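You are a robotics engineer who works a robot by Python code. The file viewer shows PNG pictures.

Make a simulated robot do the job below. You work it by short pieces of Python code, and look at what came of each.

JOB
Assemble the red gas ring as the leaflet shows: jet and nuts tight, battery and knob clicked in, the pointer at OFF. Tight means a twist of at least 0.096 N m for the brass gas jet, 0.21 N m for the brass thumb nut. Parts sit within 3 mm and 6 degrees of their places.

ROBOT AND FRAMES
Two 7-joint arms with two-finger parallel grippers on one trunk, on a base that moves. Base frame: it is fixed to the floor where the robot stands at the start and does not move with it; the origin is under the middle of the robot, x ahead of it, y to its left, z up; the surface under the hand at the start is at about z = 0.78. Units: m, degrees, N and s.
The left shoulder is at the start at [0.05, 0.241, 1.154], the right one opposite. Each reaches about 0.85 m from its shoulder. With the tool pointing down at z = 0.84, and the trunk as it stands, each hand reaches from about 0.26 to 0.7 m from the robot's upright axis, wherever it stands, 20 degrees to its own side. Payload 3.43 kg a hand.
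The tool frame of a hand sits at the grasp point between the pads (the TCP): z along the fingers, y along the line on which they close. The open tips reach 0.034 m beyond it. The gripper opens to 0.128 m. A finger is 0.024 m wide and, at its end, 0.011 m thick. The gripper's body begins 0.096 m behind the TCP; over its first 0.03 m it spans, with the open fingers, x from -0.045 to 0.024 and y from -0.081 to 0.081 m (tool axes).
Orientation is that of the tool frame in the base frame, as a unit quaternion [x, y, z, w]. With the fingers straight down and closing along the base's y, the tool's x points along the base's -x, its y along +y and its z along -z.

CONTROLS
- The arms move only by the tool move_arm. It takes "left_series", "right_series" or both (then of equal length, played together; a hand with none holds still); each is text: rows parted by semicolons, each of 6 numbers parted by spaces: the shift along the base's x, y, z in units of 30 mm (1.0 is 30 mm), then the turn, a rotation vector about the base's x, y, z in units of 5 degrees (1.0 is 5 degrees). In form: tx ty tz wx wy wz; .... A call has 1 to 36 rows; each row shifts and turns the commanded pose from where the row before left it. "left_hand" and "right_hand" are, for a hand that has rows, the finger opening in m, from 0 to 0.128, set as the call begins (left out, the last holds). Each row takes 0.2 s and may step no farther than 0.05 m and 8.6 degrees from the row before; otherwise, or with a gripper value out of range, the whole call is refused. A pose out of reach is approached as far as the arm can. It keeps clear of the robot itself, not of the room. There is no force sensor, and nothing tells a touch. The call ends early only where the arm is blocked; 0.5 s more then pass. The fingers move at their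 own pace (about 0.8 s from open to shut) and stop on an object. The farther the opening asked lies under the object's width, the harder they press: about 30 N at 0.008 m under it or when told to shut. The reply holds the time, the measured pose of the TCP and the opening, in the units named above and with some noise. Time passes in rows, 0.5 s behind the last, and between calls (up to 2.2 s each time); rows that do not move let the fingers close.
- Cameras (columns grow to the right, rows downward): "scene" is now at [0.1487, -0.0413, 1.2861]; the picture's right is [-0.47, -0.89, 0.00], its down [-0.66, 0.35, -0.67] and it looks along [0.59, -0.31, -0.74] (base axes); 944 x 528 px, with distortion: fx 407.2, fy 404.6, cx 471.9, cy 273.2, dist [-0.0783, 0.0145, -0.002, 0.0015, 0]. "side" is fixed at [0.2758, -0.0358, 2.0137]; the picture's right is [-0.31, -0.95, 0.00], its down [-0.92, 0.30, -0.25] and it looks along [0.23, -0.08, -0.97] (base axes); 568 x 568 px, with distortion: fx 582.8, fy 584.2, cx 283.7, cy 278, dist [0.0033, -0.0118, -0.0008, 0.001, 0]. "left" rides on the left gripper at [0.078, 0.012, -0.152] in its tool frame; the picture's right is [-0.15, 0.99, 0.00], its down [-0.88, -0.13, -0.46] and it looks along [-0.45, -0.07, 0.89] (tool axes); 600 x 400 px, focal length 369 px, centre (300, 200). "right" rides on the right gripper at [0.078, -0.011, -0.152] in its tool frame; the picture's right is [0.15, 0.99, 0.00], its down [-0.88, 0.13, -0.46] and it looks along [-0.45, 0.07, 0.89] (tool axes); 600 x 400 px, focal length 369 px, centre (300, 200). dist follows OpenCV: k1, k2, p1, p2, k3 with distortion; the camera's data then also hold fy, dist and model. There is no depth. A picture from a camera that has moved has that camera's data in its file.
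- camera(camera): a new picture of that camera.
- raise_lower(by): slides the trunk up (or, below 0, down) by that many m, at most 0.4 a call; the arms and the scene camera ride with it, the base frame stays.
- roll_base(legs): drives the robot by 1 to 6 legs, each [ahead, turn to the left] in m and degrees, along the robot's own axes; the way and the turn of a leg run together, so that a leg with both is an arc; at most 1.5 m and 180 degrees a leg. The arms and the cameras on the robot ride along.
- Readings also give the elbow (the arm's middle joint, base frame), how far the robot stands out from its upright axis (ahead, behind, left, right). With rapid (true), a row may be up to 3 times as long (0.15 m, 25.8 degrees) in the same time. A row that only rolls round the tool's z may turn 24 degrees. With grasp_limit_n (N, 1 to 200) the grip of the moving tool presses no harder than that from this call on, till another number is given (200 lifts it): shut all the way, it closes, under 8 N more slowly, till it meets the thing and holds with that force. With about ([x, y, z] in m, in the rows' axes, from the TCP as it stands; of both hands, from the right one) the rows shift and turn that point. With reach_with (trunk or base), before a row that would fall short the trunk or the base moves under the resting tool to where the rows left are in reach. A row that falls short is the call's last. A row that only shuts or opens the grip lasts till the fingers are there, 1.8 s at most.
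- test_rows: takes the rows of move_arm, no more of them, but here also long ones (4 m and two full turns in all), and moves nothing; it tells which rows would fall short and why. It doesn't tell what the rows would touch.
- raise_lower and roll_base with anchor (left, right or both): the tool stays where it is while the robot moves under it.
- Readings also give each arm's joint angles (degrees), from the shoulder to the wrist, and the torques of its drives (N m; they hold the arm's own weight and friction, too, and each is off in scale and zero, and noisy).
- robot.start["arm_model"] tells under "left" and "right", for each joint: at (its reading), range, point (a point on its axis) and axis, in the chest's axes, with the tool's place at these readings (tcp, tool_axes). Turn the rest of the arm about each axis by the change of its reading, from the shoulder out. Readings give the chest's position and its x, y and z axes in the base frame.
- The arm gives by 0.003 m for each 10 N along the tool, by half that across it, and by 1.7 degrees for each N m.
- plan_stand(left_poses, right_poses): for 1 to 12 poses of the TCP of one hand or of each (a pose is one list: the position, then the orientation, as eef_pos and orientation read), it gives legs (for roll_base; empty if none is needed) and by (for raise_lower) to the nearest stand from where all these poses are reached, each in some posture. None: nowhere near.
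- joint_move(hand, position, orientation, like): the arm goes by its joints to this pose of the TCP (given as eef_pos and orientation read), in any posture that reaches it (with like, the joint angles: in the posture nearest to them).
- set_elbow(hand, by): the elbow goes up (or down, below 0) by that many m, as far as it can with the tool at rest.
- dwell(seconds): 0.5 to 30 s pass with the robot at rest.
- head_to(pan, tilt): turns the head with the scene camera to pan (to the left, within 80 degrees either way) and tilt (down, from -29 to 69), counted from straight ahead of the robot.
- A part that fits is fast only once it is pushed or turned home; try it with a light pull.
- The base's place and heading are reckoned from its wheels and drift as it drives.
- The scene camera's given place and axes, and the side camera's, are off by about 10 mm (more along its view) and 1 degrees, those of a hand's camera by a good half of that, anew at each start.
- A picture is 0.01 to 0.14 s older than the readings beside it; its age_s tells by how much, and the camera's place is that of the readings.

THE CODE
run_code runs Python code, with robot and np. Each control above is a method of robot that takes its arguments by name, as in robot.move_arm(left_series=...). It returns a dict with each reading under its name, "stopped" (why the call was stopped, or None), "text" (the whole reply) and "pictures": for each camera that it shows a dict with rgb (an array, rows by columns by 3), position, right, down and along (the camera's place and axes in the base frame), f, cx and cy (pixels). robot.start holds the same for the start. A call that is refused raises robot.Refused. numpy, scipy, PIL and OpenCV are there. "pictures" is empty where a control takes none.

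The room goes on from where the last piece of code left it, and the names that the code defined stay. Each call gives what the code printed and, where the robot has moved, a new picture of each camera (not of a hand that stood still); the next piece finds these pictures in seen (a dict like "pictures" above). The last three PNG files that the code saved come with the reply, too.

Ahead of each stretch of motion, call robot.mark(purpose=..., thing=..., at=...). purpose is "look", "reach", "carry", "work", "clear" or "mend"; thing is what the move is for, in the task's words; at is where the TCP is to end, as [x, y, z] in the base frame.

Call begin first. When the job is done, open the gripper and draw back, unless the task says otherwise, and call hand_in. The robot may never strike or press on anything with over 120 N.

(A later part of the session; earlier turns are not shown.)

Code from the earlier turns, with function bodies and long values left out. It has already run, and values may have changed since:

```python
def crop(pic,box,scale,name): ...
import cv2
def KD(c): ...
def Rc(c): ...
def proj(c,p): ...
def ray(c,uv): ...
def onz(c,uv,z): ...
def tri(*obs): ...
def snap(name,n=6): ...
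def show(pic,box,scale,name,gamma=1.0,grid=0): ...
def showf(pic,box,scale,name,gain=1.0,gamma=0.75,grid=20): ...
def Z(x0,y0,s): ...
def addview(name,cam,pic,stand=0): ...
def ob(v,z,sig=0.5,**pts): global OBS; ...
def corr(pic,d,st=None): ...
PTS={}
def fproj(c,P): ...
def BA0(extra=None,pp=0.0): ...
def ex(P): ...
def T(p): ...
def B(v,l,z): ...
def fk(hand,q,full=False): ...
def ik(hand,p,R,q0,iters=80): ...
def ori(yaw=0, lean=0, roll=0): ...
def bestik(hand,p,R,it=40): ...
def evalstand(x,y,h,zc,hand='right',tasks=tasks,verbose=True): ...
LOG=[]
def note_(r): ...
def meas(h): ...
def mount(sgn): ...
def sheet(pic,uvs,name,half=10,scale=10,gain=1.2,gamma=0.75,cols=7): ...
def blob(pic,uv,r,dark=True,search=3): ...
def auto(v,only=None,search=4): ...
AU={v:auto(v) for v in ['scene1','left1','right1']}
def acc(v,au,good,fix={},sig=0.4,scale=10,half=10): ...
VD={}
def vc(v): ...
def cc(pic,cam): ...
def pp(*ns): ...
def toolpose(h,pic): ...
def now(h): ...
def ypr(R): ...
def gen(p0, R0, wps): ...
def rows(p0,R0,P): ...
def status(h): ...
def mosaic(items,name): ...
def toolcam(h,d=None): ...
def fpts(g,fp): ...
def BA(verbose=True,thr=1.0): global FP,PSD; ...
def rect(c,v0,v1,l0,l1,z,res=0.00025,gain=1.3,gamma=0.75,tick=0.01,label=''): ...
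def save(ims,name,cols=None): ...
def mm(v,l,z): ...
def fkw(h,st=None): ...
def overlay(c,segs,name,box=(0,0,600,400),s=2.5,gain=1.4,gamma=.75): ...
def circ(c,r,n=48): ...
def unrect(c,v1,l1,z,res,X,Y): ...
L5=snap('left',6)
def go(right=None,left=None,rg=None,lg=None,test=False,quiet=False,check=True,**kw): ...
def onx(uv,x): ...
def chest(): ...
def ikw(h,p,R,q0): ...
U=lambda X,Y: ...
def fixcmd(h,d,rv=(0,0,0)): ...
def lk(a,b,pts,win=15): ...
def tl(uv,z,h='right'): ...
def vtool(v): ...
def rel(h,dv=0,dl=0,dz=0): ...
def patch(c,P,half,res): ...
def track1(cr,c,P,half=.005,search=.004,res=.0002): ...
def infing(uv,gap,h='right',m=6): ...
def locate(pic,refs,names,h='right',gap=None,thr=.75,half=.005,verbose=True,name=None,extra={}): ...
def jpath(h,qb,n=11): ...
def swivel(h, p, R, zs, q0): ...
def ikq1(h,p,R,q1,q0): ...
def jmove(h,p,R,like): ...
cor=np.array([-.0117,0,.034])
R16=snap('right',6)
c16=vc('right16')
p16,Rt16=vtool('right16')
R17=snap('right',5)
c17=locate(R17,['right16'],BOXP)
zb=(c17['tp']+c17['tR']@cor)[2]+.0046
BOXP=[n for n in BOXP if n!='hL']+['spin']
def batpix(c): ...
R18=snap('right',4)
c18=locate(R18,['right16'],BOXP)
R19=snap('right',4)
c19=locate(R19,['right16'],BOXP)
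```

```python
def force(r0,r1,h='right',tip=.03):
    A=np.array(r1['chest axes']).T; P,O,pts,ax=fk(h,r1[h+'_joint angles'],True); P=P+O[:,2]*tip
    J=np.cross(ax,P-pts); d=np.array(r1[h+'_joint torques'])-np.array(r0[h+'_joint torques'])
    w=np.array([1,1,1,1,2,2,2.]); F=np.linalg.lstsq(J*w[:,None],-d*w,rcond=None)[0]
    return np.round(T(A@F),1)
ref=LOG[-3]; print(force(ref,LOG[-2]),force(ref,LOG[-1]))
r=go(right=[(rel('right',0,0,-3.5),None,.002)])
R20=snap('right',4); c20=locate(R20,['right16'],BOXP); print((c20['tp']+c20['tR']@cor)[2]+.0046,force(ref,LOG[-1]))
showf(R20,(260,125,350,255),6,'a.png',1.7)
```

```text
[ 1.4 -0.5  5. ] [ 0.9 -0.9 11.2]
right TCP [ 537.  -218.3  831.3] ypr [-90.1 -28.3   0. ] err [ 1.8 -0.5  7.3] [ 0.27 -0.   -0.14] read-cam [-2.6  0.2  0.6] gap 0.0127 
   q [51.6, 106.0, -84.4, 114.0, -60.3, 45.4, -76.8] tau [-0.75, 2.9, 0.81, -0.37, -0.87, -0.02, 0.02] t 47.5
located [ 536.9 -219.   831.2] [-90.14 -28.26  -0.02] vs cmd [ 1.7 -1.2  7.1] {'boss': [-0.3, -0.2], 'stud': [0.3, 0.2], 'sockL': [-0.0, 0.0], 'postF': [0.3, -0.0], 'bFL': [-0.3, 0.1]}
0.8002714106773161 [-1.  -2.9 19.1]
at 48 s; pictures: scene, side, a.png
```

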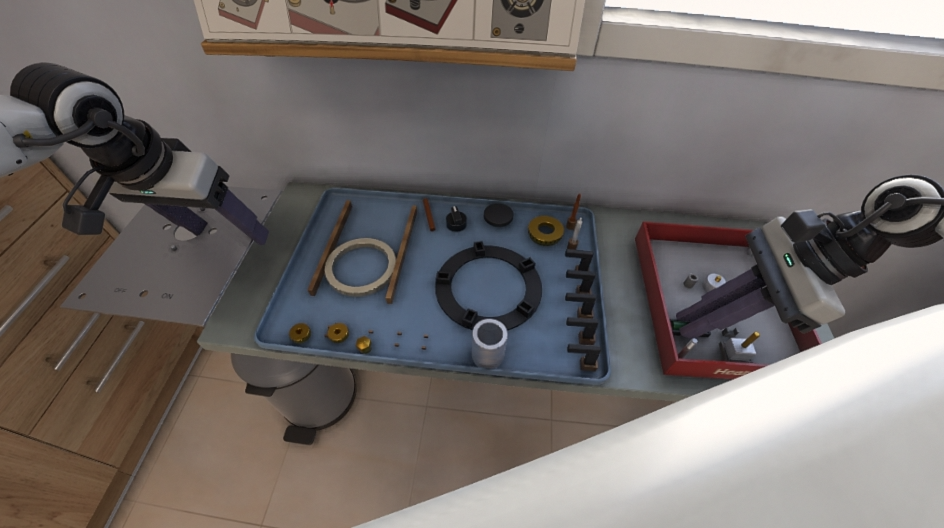

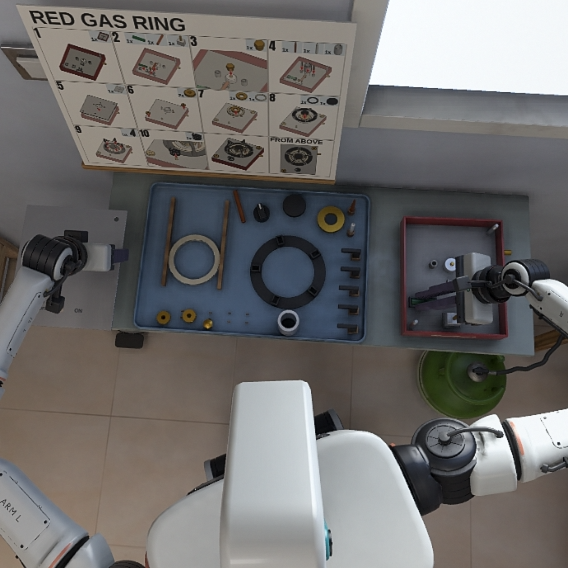

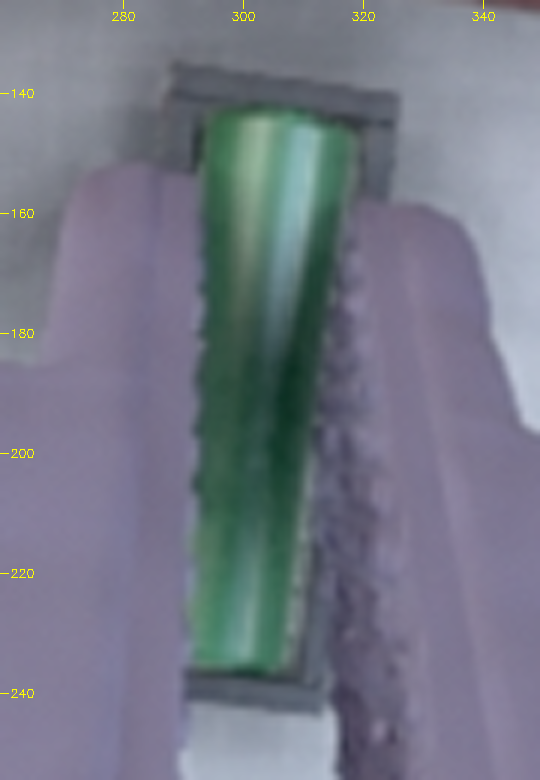

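```python
r=go(right=[(rel('right',0,0,10.0),None,.0035),('wait',1)])
R21=snap('right',4); c21=locate(R21,['right16'],BOXP); print((c21['tp']+c21['tR']@cor)[2]+.0046,force(ref,LOG[-1]))
```

```text
right TCP [ 537.3 -218.6  832.1] ypr [-90.2 -27.8  -0. ] err [ 2.2 -0.7 -1.9] [-0.23  0.02 -0.17] read-cam [-3.1  0.6  0. ] gap 0.0127 
   q [51.4, 106.3, -83.8, 114.8, -61.4, 45.5, -75.5] tau [3.4, 6.6, 6.26, 1.48, 0.67, 0.5, 0.09] t 48.4
located [ 536.8 -218.8  831.4] [-90.22 -27.77  -0.06] vs cmd [ 1.7 -1.  -2.6] {'boss': [-0.4, -0.3], 'stud': [0.1, 0.1], 'sockL': [0.0, 0.1], 'postF': [0.3, 0.1], 'bFL': [-0.2, -0.1]}
0.8004933053718201 [ 2.9  0.4 -5.2]
at 48 s; pictures: scene, side
```

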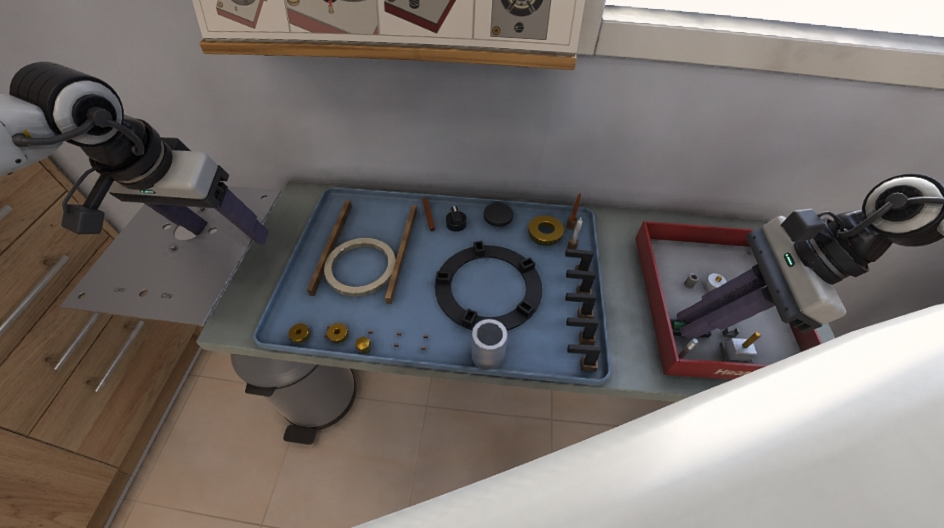

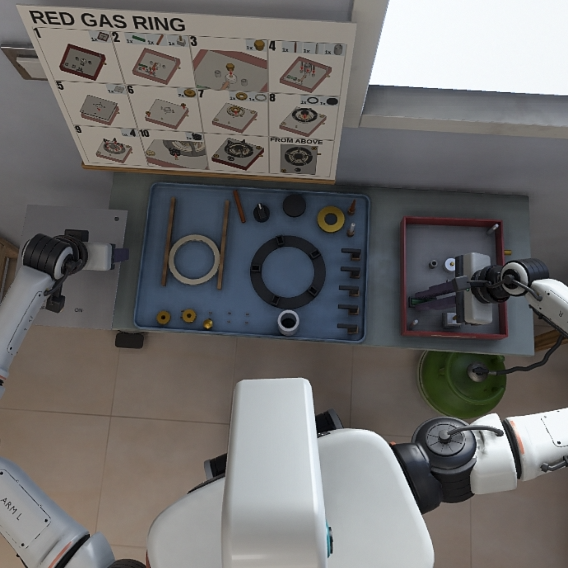

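```python
r=go(right=[(rel('right',0,0,1.0),None,.0035)])
R22=snap('right',4); c22=locate(R22,['right16'],BOXP); print((c22['tp']+c22['tR']@cor)[2]+.0046,force(ref,LOG[-1]))
SC7=snap('scene',8); SD7=snap('side',8); L7=snap('left',6)
print('plate in hand',np.round(lk(L5,L7,[(432,97),(497,153),(347,173),(282,269)],15)-np.array([(432,97),(497,153),(347,173),(282,269)]),1).tolist())
addview('scene7','scene',SC7,1); AU['scene7']=auto('scene7',['nut1','nut2','sockL','postF','ign']); print({n:np.round(u-proj(vc('scene7'),PTS[n]),1).tolist() for n,u in AU['scene7'].items()})
save([rect(c,.68,.79,.11,.24,.7885,res=.00025,label=n) for n,c in[('r5',vc('right5')),('left',cc(L7,'left')),('scene7',vc('scene7')),('side',cc(SD7,'side'))]],'a.png',2)
```

```text
right TCP [ 536.9 -218.   832. ] ypr [-90.2 -27.8  -0.3] err [ 1.8 -0.1 -3.1] [-0.23  0.23 -0.11] read-cam [-2.1  0.4  0.3] gap 0.0127 
   q [51.4, 106.2, -83.6, 114.7, -61.5, 45.8, -75.3] tau [4.47, 6.89, 7.15, 0.78, 0.76, 0.23, 0.15] t 48.9
located [ 536.8 -218.8  831.9] [-90.24 -27.76  -0.28] vs cmd [ 1.7 -1.  -3.2] {'boss': [-0.3, -0.3], 'stud': [0.2, 0.2], 'sockL': [0.1, 0.1], 'postF': [0.2, 0.1], 'bFL': [-0.2, -0.1]}
0.8009231199564308 [ 1.6  0.8 -7.2]
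plate in hand [[-102.8, -0.7], [-76.3, 30.9], [41.0, -16.4], [-65.5, 20.1]]
{'nut1': [0.3, -0.1], 'nut2': [0.3, 0.1], 'sockL': [0.5, -0.2], 'postF': [0.3, 0.7], 'ign': [0.1, 0.7]}
at 49 s; pictures: scene, side, a.png
```

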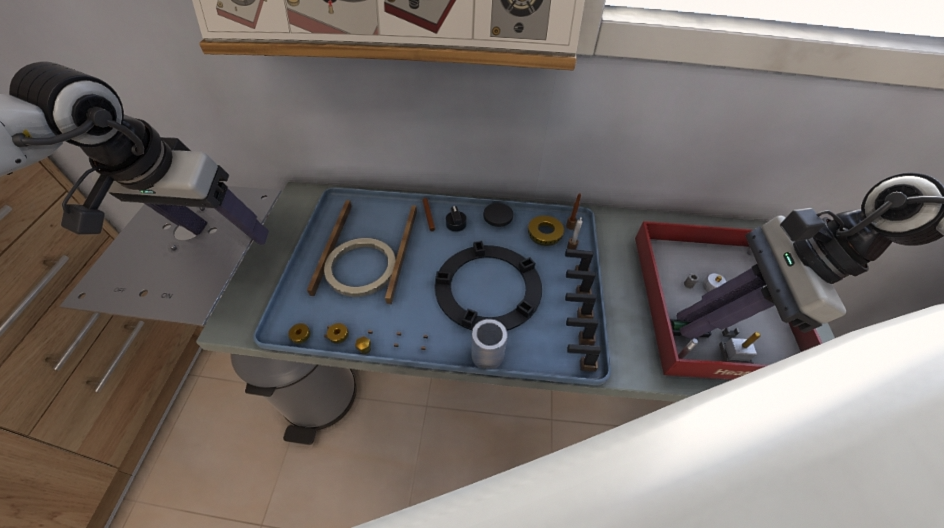

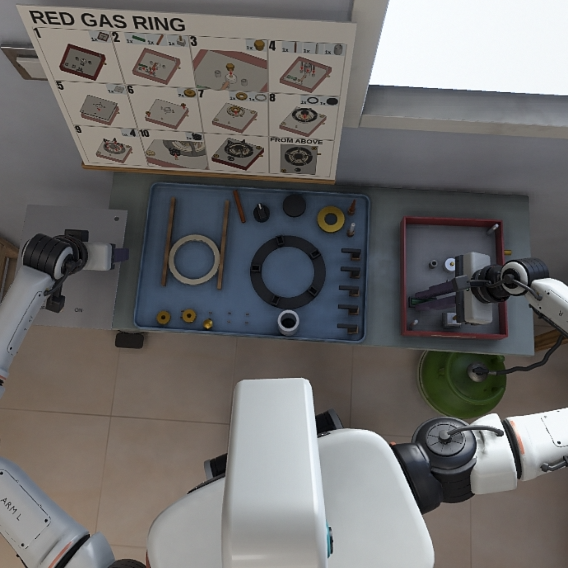

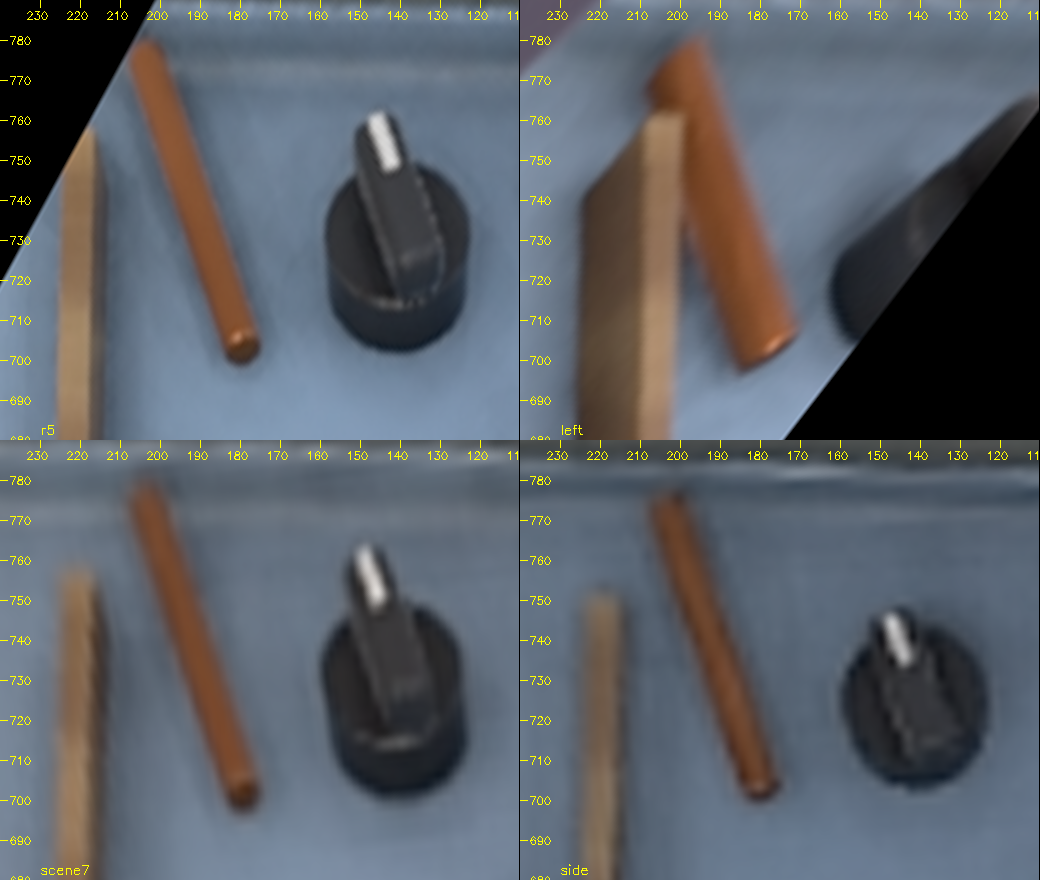

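```python
robot.mark(purpose='clear',thing='battery',at=rel('right',0,0,60).tolist())
r=go(right=[(rel('right',0,0,-4.0),None,.005)],quiet=True)
r=go(right=[('wait',1)],rg=0.017,quiet=True)
fixcmd('right',(1.0,-0.6,0))
Rp=ori(17.8,30); corP=np.array([.0117,0,.034]); dpipe=B(np.cos(np.radians(17.8)),np.sin(np.radians(17.8)),0)
ppipe=mm(739.5,191.2,785.2)-dpipe*.0018-Rp@corP; print(T(ppipe))
hov=ppipe-Rp[:,2]*.04
w=[(rel('right',0,-3,20),None,.01),(rel('right',0,-5,75),ori(-85,-22),.028),(mm(570,-60,915),ori(-45,0),.04),(mm(640,120,900),ori(8,24),.04),(hov,Rp,.024)]
go(right=w,test=True)
robot.mark(purpose='reach',thing='copper pipe',at=ppipe.tolist())
r=go(right=w)
R23=snap('right',6); c23=locate(R23,['right13','right5','left3'],['s1','s2','s3','s4','s5'],half=.008)
save([rect(c23,.68,.79,.11,.24,.7885,res=.000125)],'a.png')
```

```text
[0.7312 0.1886 0.8205]
24 rows every row is in reach
right TCP [712.1 181.2 853.9] ypr [17.8 29.9  0. ] err [-0.1 -1.2 -1.2] [-0.03  0.1   0.03] read-cam [-1.3  1.2 -0. ] gap 0.0163 
   q [71.6, 25.0, -81.2, 82.6, -133.9, 75.9, -112.9] tau [15.75, 0.26, 7.09, 1.99, -0.58, -0.23, 0.09] t 55.7
Traceback (most recent call last):
  File "code56", line 13, in <module>
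    R23=snap('right',6); c23=locate(R23,['right13','right5','left3'],['s1','s2','s3','s4','s5'],half=.008)
                             ~~~~~~^^^^^^^^^^^^^^^^^^^^^^^^^^^^^^^^^^^^^^^^^^^^^^^^^^^^^^^^^^^^^^^^^^^^^^^
  File "code39", line 34, in locate
    s=least_squares(lambda d:np.r_[(fproj(corr(pic,CAL[h]+d),P)-uv).ravel()/.5,d/sv],np.zeros(6),loss='soft_l1',x_scale=.01)
  File "code39", line 34, in <lambda>
    s=least_squares(lambda d:np.r_[(fproj(corr(pic,CAL[h]+d),P)-uv).ravel()/.5,d/sv],np.zeros(6),loss='soft_l1',x_scale=.01)
                                    ~~~~~^^^^^^^^^^^^^^^^^^^^^^
  File "code6", line 34, in fproj
    q=(P-c['position'])@np.array([c['right'],c['down'],c['along']]).T
       ~^~~~~~~~~~~~~~
ValueError: operands could not be broadcast together with shapes (0,) (3,)
at 56 s; pictures: scene, right, side
```

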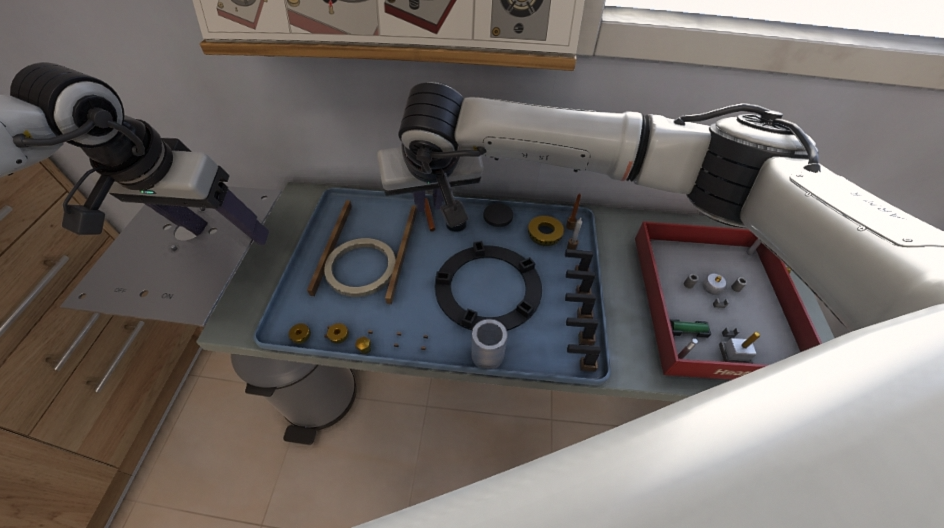

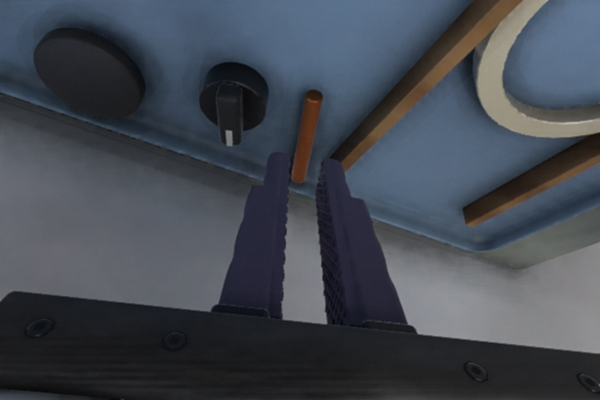

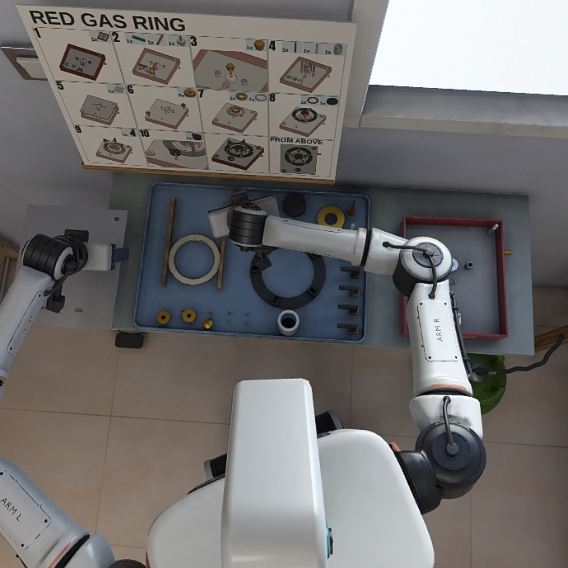

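```python
c23=cc(R23,'right')
save([rect(c23,.68,.79,.11,.24,.7885,res=.000125,gain=1.6)],'a.png')
showf(R23,(180,50,360,200),7,'b.png',1.7)
L8=snap('left',4); mosaic([(L5,(400,70,520,180),6,1.6),(L8,(400,70,520,180),6,1.6)],'c.png')
```

```text
at 56 s; pictures: a.png, b.png, c.png
```

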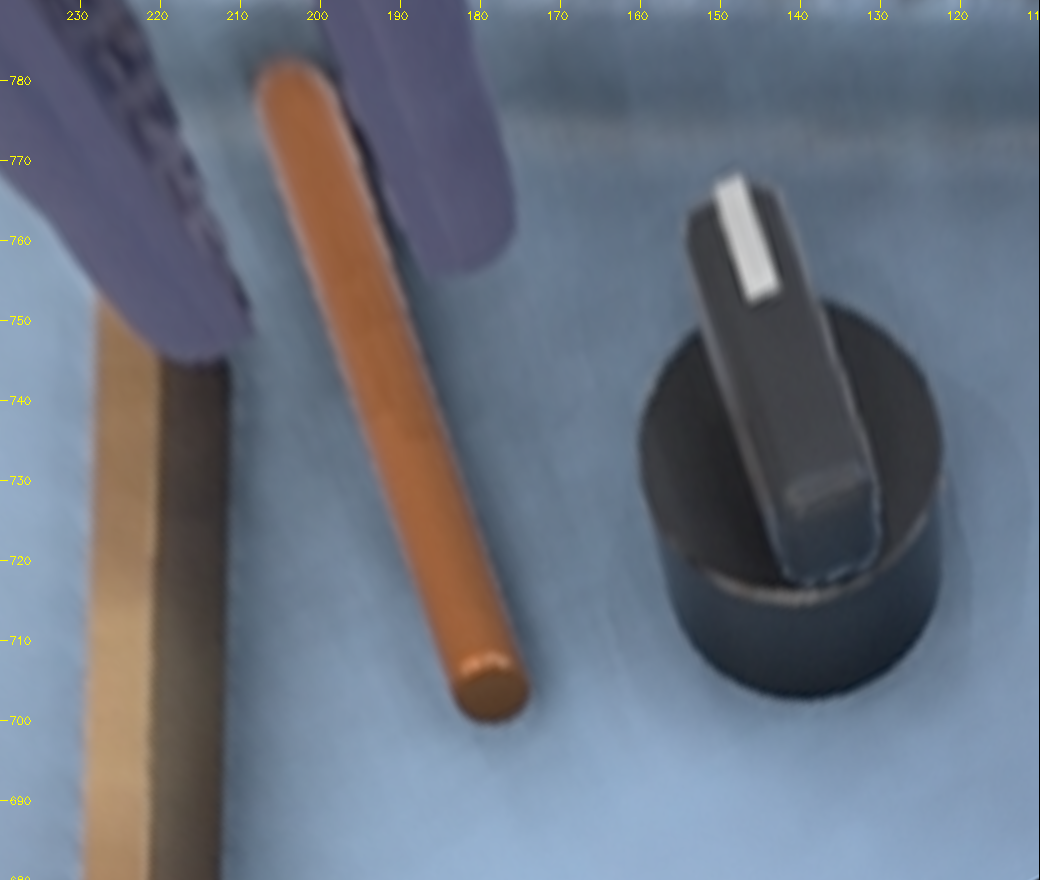

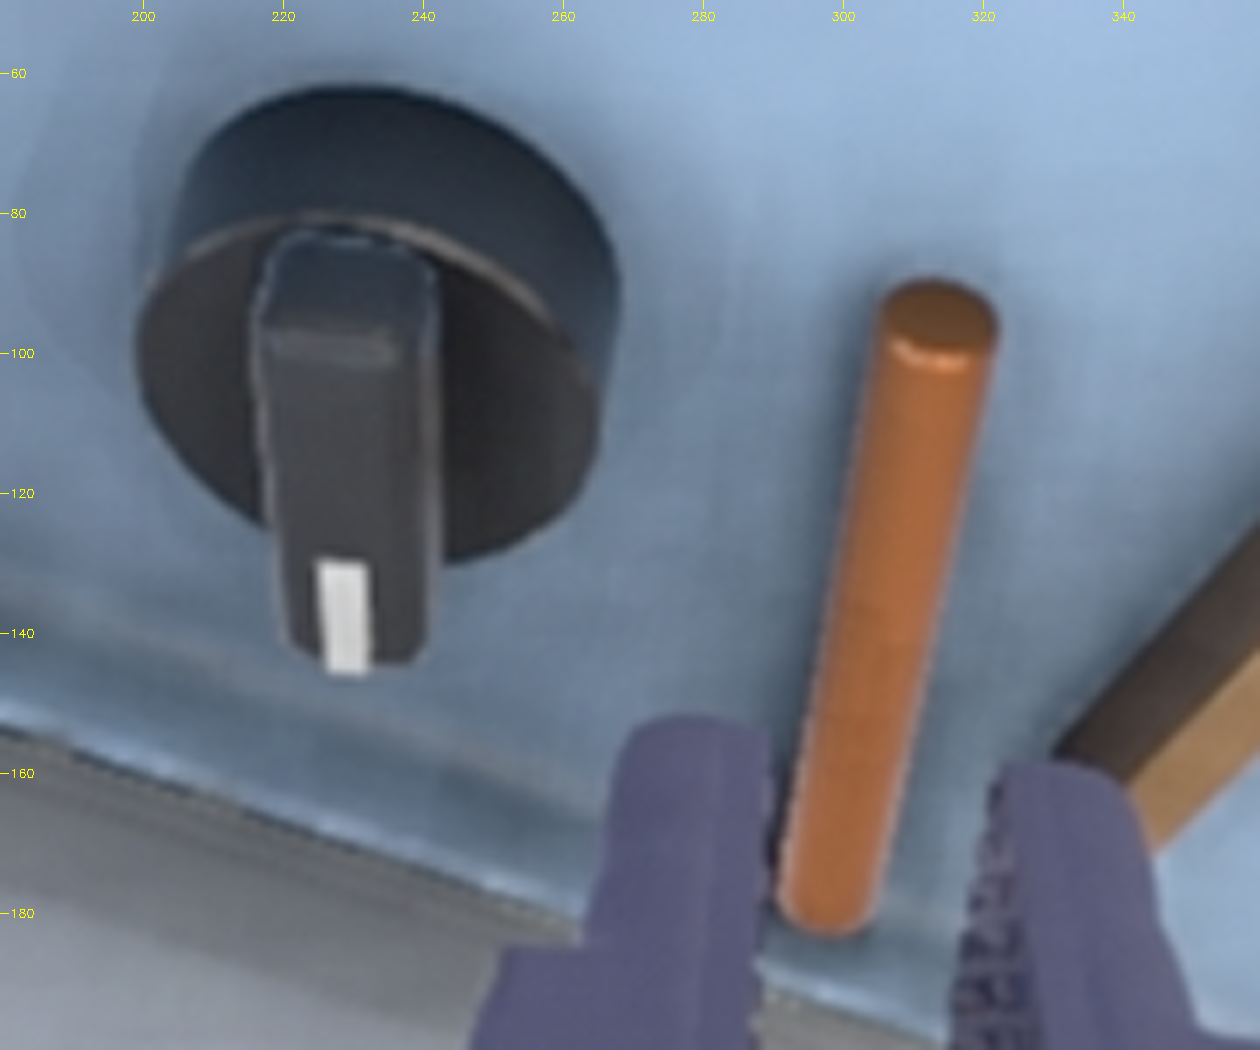

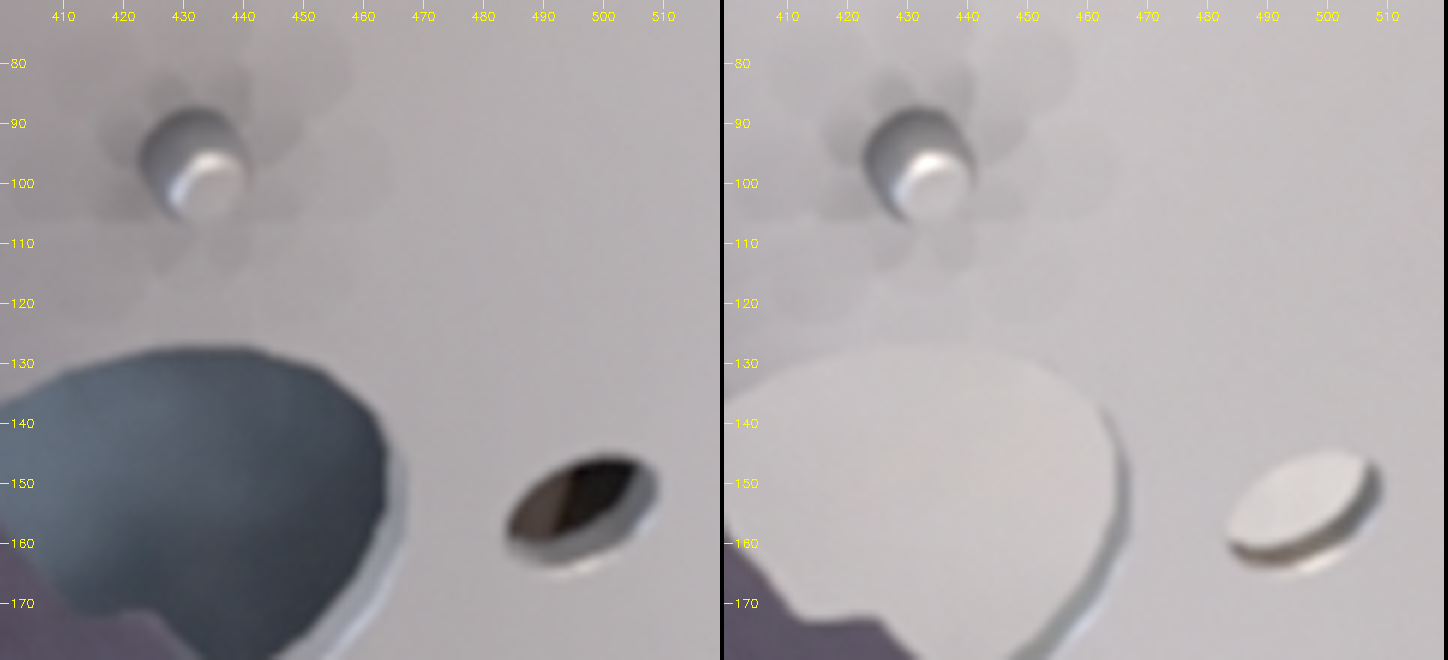

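```python
npipe=B(-np.sin(np.radians(17.8)),np.cos(np.radians(17.8)),0)
ppipe=mm(740,191.6,786.3)-dpipe*.0018-npipe*.0012-Rp@corP
r=go(right=[(ppipe-Rp[:,2]*.012,Rp,.014),(ppipe,Rp,.006)]); ref=LOG[-2]; print(force(ref,LOG[-1]))
r=go(right=[('wait',1)],rg=0.0)
R24=snap('right',5); showf(R24,(240,70,380,220),7,'a.png',1.7)
```

```text
right TCP [733.6 188.1 820. ] ypr [17.8 29.9  0.1] err [ 1.4  0.3 -1.6] [ 0.05  0.1  -0.  ] read-cam [-2.4 -1.   0.6] gap 0.0163 
   q [69.6, 22.3, -82.3, 74.1, -134.8, 69.9, -115.7] tau [16.09, -0.57, 6.61, 2.13, -0.56, -0.2, 0.11] t 56.8
[ 0.6 -0.3 -0.3]
right TCP [733.5 188.3 820. ] ypr [17.8 29.9  0.1] err [ 1.4  0.5 -1.6] [0.03 0.13 0.01] read-cam [-2.5 -1.   0.6] gap 0.0088 
   q [69.6, 22.2, -82.4, 74.0, -134.8, 69.9, -115.7] tau [16.63, -0.07, 6.1, 1.56, -0.42, -0.15, 0.07] t 57.5
at 58 s; pictures: scene, right, side, a.png
```

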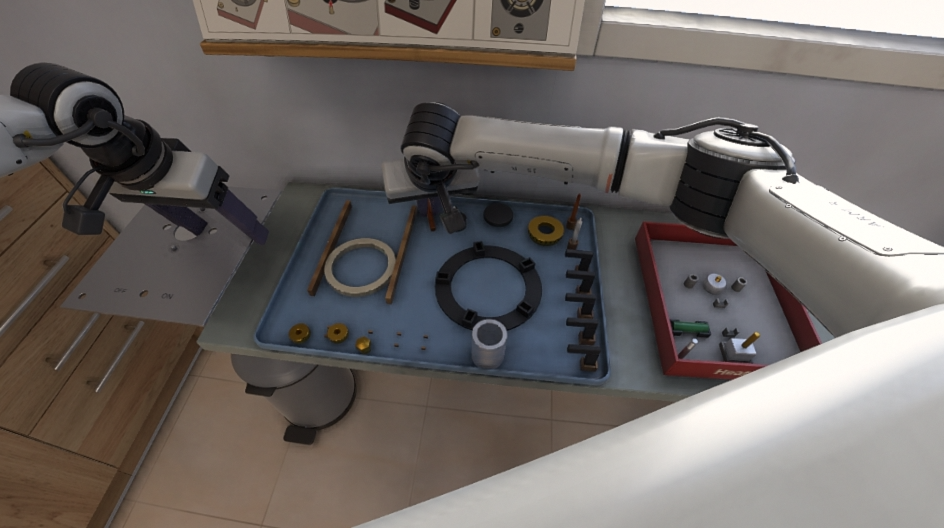

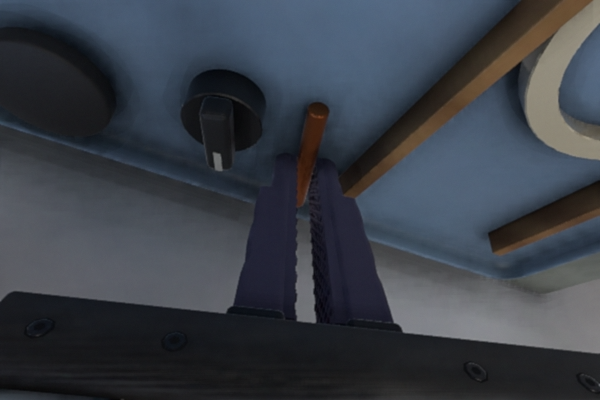

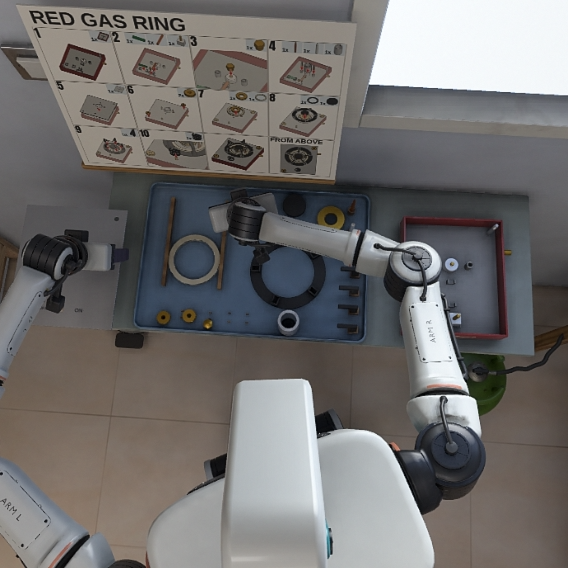

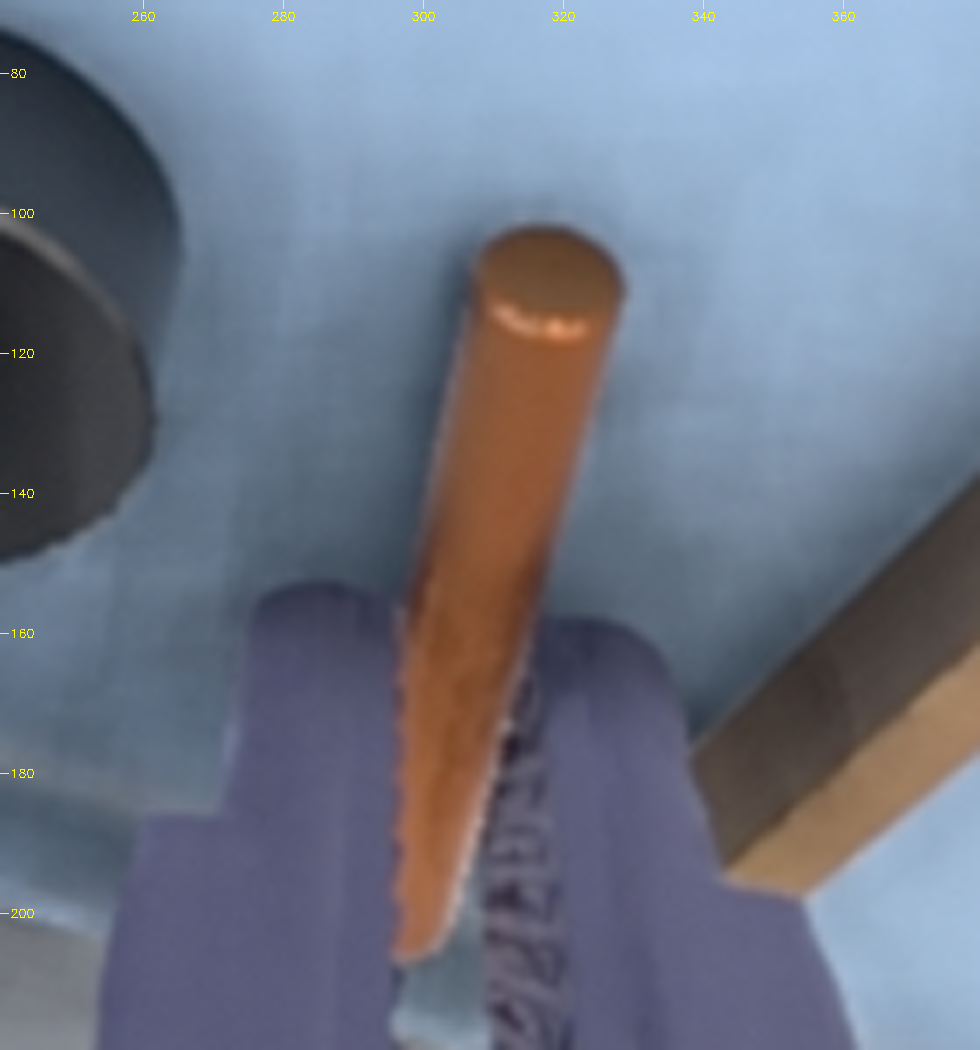

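```python
c24=cc(R24,'right'); p,R=toolpose('right',R24); a=Z(240,70,7)
pe=onz(c24,a(550,283),.789); pe_t=R.T@(pe-p); print(T(pe)*1000,pe_t*1000, T(pe-(p+R@corP))*1000)
robot.mark(purpose='carry',thing='copper pipe',at=mm(551,-270.3,833).tolist())
Rp2=ori(0,30); pc_t=pe_t+R.T@dpipe*.0383; pc_t[1]=0; print(pc_t)
pt=mm(559.3,-270.3,802)-Rp2@pc_t; print(T(pt))
w=[(ppipe+mm(-4,-1,14),None,.007),(mm(690,165,880),None,.03),(mm(600,0,908),ori(9,30),.045),(mm(556,-225,908),Rp2,.047),(pt+mm(0,0,50),None,.028),(pt+mm(0,0,16),None,.014)]
go(right=w,test=True)
r=go(right=w)
R25=snap('right',6); c25=locate(R25,['right12','right9','right16'],BOXP)
showf(R25,(220,20,420,280),4,'a.png',1.4)
```

```text
[703.9106 179.0513 789.    ] [42.3557  0.2169 11.4561] [-36.0654 -11.361    4.2732]
[0.0091 0.     0.0305]
[ 0.552  -0.2703  0.833 ]
21 rows right hand would fall short: row 14, 15, 16 (row 14: joint 4 at its end (1 is at the shoulder); short by 0.01 m and 0.0 degrees; another posture of the arm reaches the last pose; with reach_with the robot looks for a place from which the rows are in reach)
Traceback (most recent call last):
  File "code59", line 9, in <module>
    r=go(right=w)
  File "code28", line 10, in go
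    if 'short' in tx: raise RuntimeError(tx)
                      ^^^^^^^^^^^^^^^^^^^^^^
RuntimeError: right hand would fall short: row 14, 15, 16 (row 14: joint 4 at its end (1 is at the shoulder); short by 0.01 m and 0.0 degrees; another posture of the arm reaches the last pose; with reach_with the robot looks for a place from which the rows are in reach)
at 58 s; pictures: scene, side
```

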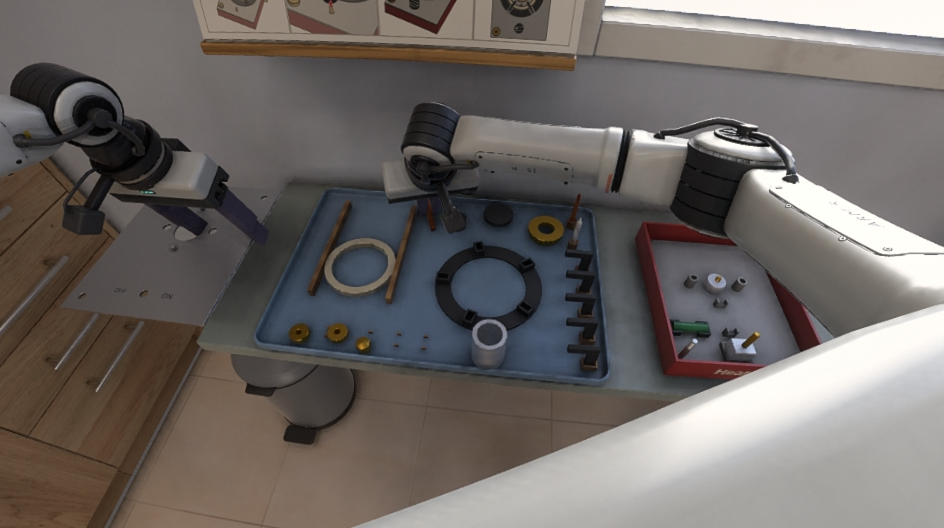

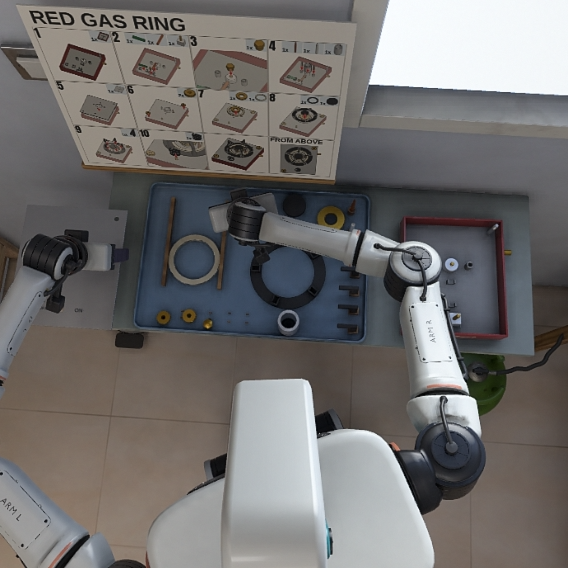

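```python
w=[(ppipe+mm(-4,-1,14),None,.007),(mm(690,165,880),None,.03),(mm(625,0,905),ori(9,30),.045),(mm(595,-220,900),Rp2,.046),(pt+mm(8,0,45),None,.03),(pt+mm(0,0,16),None,.013)]
r=go(right=w)
R25=snap('right',6); c25=locate(R25,['right12','right9','right16'],BOXP)
showf(R25,(220,20,420,280),4,'a.png',1.4)
```

```text
right TCP [ 550.6 -268.7  848. ] ypr [-0.1 30.   0.1] err [-1.3  1.6 -1. ] [ 0.06  0.03 -0.02] read-cam [-0.5 -1.  -0.9] gap 0.0088 
   q [58.7, 114.8, -95.5, 139.5, -143.9, 45.2, -103.7] tau [1.14, 4.3, 5.13, 1.43, -0.3, 0.03, 0.03] t 62.1
Traceback (most recent call last):
  File "code60", line 4, in <module>
    R25=snap('right',6); c25=locate(R25,['right12','right9','right16'],BOXP)
                             ~~~~~~^^^^^^^^^^^^^^^^^^^^^^^^^^^^^^^^^^^^^^^^^
  File "code39", line 34, in locate
    s=least_squares(lambda d:np.r_[(fproj(corr(pic,CAL[h]+d),P)-uv).ravel()/.5,d/sv],np.zeros(6),loss='soft_l1',x_scale=.01)
  File "code39", line 34, in <lambda>
    s=least_squares(lambda d:np.r_[(fproj(corr(pic,CAL[h]+d),P)-uv).ravel()/.5,d/sv],np.zeros(6),loss='soft_l1',x_scale=.01)
                                    ~~~~~^^^^^^^^^^^^^^^^^^^^^^
  File "code6", line 34, in fproj
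    q=(P-c['position'])@np.array([c['right'],c['down'],c['along']]).T
       ~^~~~~~~~~~~~~~
ValueError: operands could not be broadcast together with shapes (0,) (3,)
at 62 s; pictures: scene, right, side
```

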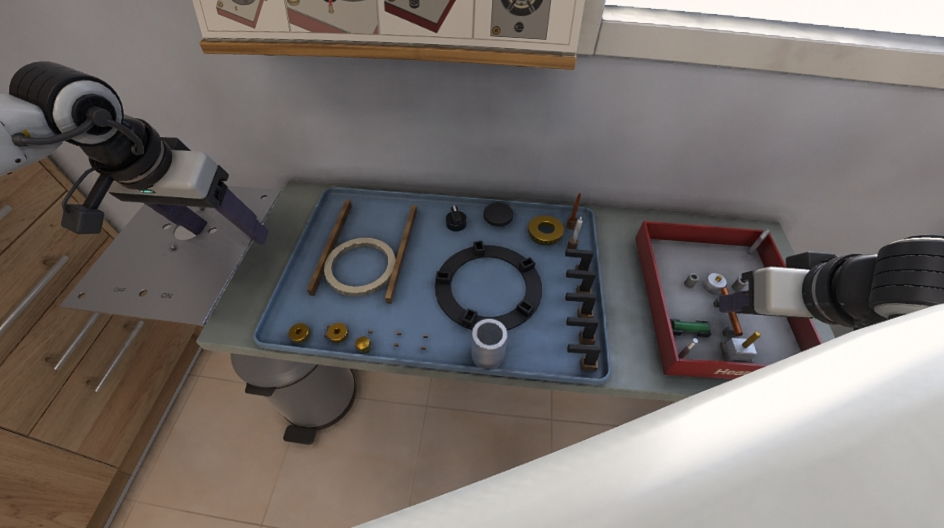

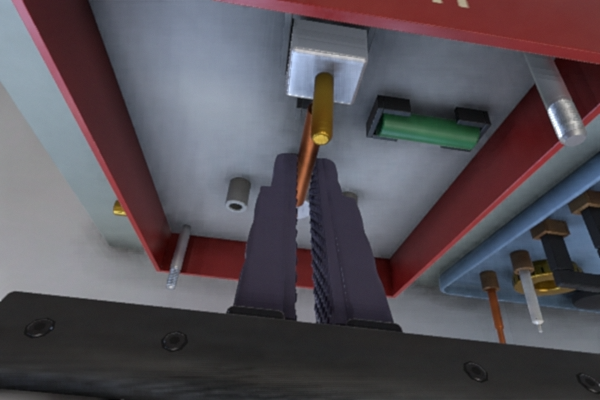

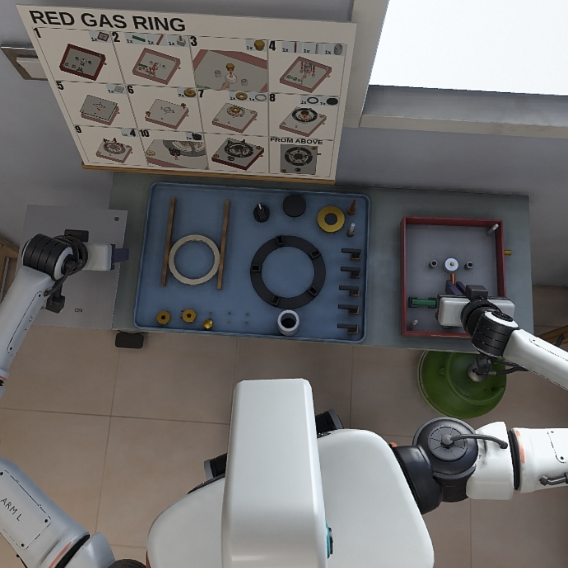

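```python
c25=cc(R25,'right'); AU['right25']={n:proj(c25,PTS[n]) for n in['spin','sockR','postF','postB','bBL','bBR','ign']}
sheet(R25,AU['right25'],'a.png',half=16.6667,scale=6,gain=1.4) if False else None
def sheet2(pic,uvs,name,gain=1.3,scale=6,S=240,cols=7):
    tiles=[]
    for n,uv in uvs.items():
        M=np.array([[1/scale,0,uv[0]-(S/2)/scale],[0,1/scale,uv[1]-(S/2)/scale]])
        t=cv2.warpAffine(pic['f32'].astype(np.float32),M,(S,S),flags=cv2.INTER_CUBIC|cv2.WARP_INVERSE_MAP)
        t=(np.clip(t*gain/255,0,1)**.75*255).astype(np.uint8).copy()
        cv2.drawMarker(t,(S//2,S//2),(255,0,0),cv2.MARKER_CROSS,9,1); cv2.putText(t,n,(2,12),0,0.45,(255,255,0),1); t[-1]=0;t[:,-1]=0; tiles.append(t)
    save(tiles,name,min(cols,len(tiles)))
def picks(au,S=240,scale=6,**k): return {n:au[n]+(np.array([X%S,Y%S])-S/2)/scale for n,(X,Y) in k.items()}
sheet2(R25,AU['right25'],'a.png')
showf(R25,(270,10,390,225),5,'b.png',1.4)
showf(R25,(460,230,580,345),9,'c.png',1.4)
```

```text
at 62 s; pictures: a.png, b.png, c.png
```

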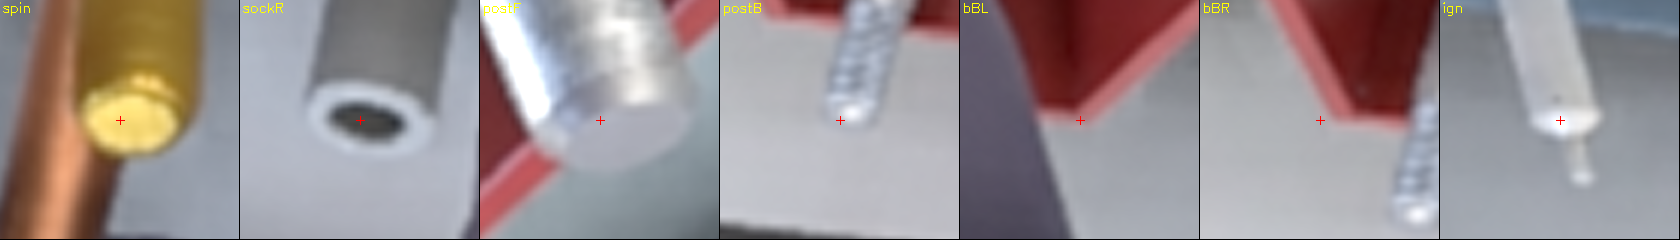

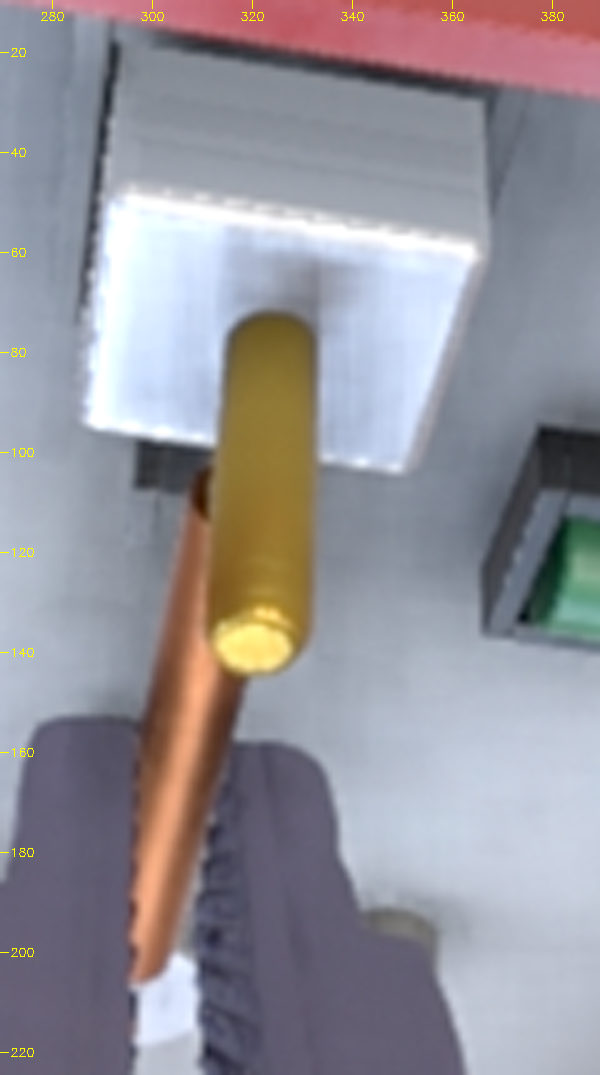

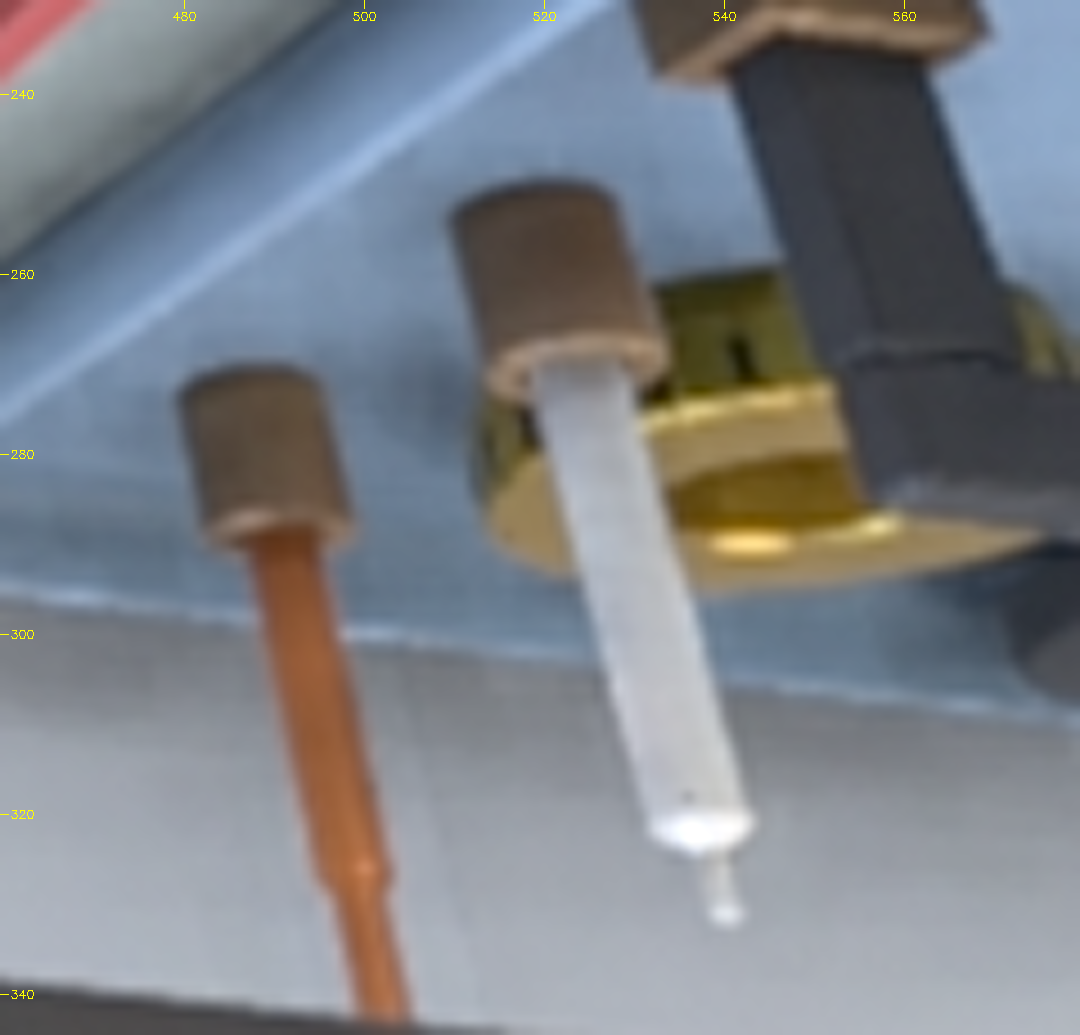

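```python
addview('right25','right',R25,1)
ob('right25',None,0.6,**picks(AU['right25'],spin=(131,125),sockR=(367,122),postF=(628,137),postB=(851,116),bBL=(1092,126),bBR=(1336,126),ign=(1566,122)))
BA(thr=1.2); pp('spin','sockL','sockR','d1L','d1R','d2L','d2R','stud','boss','postF','postB','ign')
p,R=vtool('right25'); print(T(p)*1000,ypr(R),'pipe centre',T(p+R@pc_t)*1000)
for v in VD:
    if v.startswith('right'): print(v,np.round(VD[v][:3]*1000,1),np.round(np.degrees(VD[v][3:]),2))
```

```text
cost 66.9 611 stand [-0.0005  0.0008 -0.0015] FP [0.0117 0.0339 0.0007 0.0004]
scene [-2.3  8.9 -9.7] [ 0.2 -0.4  0.7] +- [1.2 1.6 1.1] [0.14 0.11 0.08]
side [ 2.7 -1.6  8.9] [ 0.08 -0.09 -0.96] +- [4.3 5.2 2.1] [0.25 0.21 0.13]
left [-2.1 -1.1 -4.1] [ 0.04 -0.76  0.14] +- [0.6 0.7 0.9] [0.14 0.15 0.07]
right [-2.2 -2.7 -2.2] [ 0.22 -0.21 -0.05] +- [0.4 0.6 0.9] [0.11 0.09 0.07]
  fing right 0.128 [ 0.5  0.1  0.  -0.4 -0.3  0.2 -0.4  0.1]
  fing left 0.128 [ 0.1  0.4 -0.1 -0.1  0.4 -0.1 -0.1  0. ]
  fing left 0.11 [-0.3 -0.1 -0.  -0.1  0.  -0.3  0.   0.6]
spin [ 501.8 -269.9  850.3] [0.5 0.4 0.9]
sockL [ 619.6 -232.2  811.9] [0.6 0.5 1.1]
sockR [ 619.7 -308.5  812. ] [0.7 0.7 1.1]
d1L [ 534.5 -263.1  803.1] [0.6 0.5 1.6]
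d1R [ 534.7 -277.   803.5] [2.1 0.9 5.1]
d2L [ 583.8 -263.1  806.1] [0.7 0.5 1.4]
d2R [ 584.3 -277.1  805.2] [0.7 0.5 1.4]
stud [ 619.9 -270.1  815.2] [0.7 0.6 1.3]
boss [ 620.  -270.2  807.2] [0.7 0.5 1.2]
postF [ 486.7 -185.3  848.1] [0.5 0.4 0.9]
postB [ 697.6 -355.6  846.9] [0.8 0.8 1.1]
ign [686.7 -56.1 845.3] [0.6 0.5 1. ]
[ 550.8136 -269.5479  847.7027] [-0.058  30.0064  0.0122] pipe centre [ 558.1639 -269.5489  816.6826]
right0 [ 0.2  0.5 -0.6] [0.04 0.01 0.01]
right1 [-0.1 -0.6 -0. ] [-0.04 -0.04  0.02]
right5 [ 0.6  0.4 -1. ] [ 0.   -0.06 -0.02]
right6 [-0.5 -0.1  0.1] [-0.    0.03  0.01]
right7 [-0.1 -0.4  0.1] [-0.02  0.01 -0.  ]
right9 [-0.   0.7 -0.9] [ 0.01  0.01 -0.03]
right12 [ 0.9 -0.7 -0. ] [-0.01 -0.05 -0.01]
right13 [ 0.4 -0.  -0.2] [ 0.   -0.03 -0.  ]
right16 [ 0.  -0.2  0.6] [-0.03  0.01  0.04]
right25 [-0.6 -0.4  0.3] [0.03 0.06 0.03]
at 62 s; pictures: none, as the robot has not moved
```

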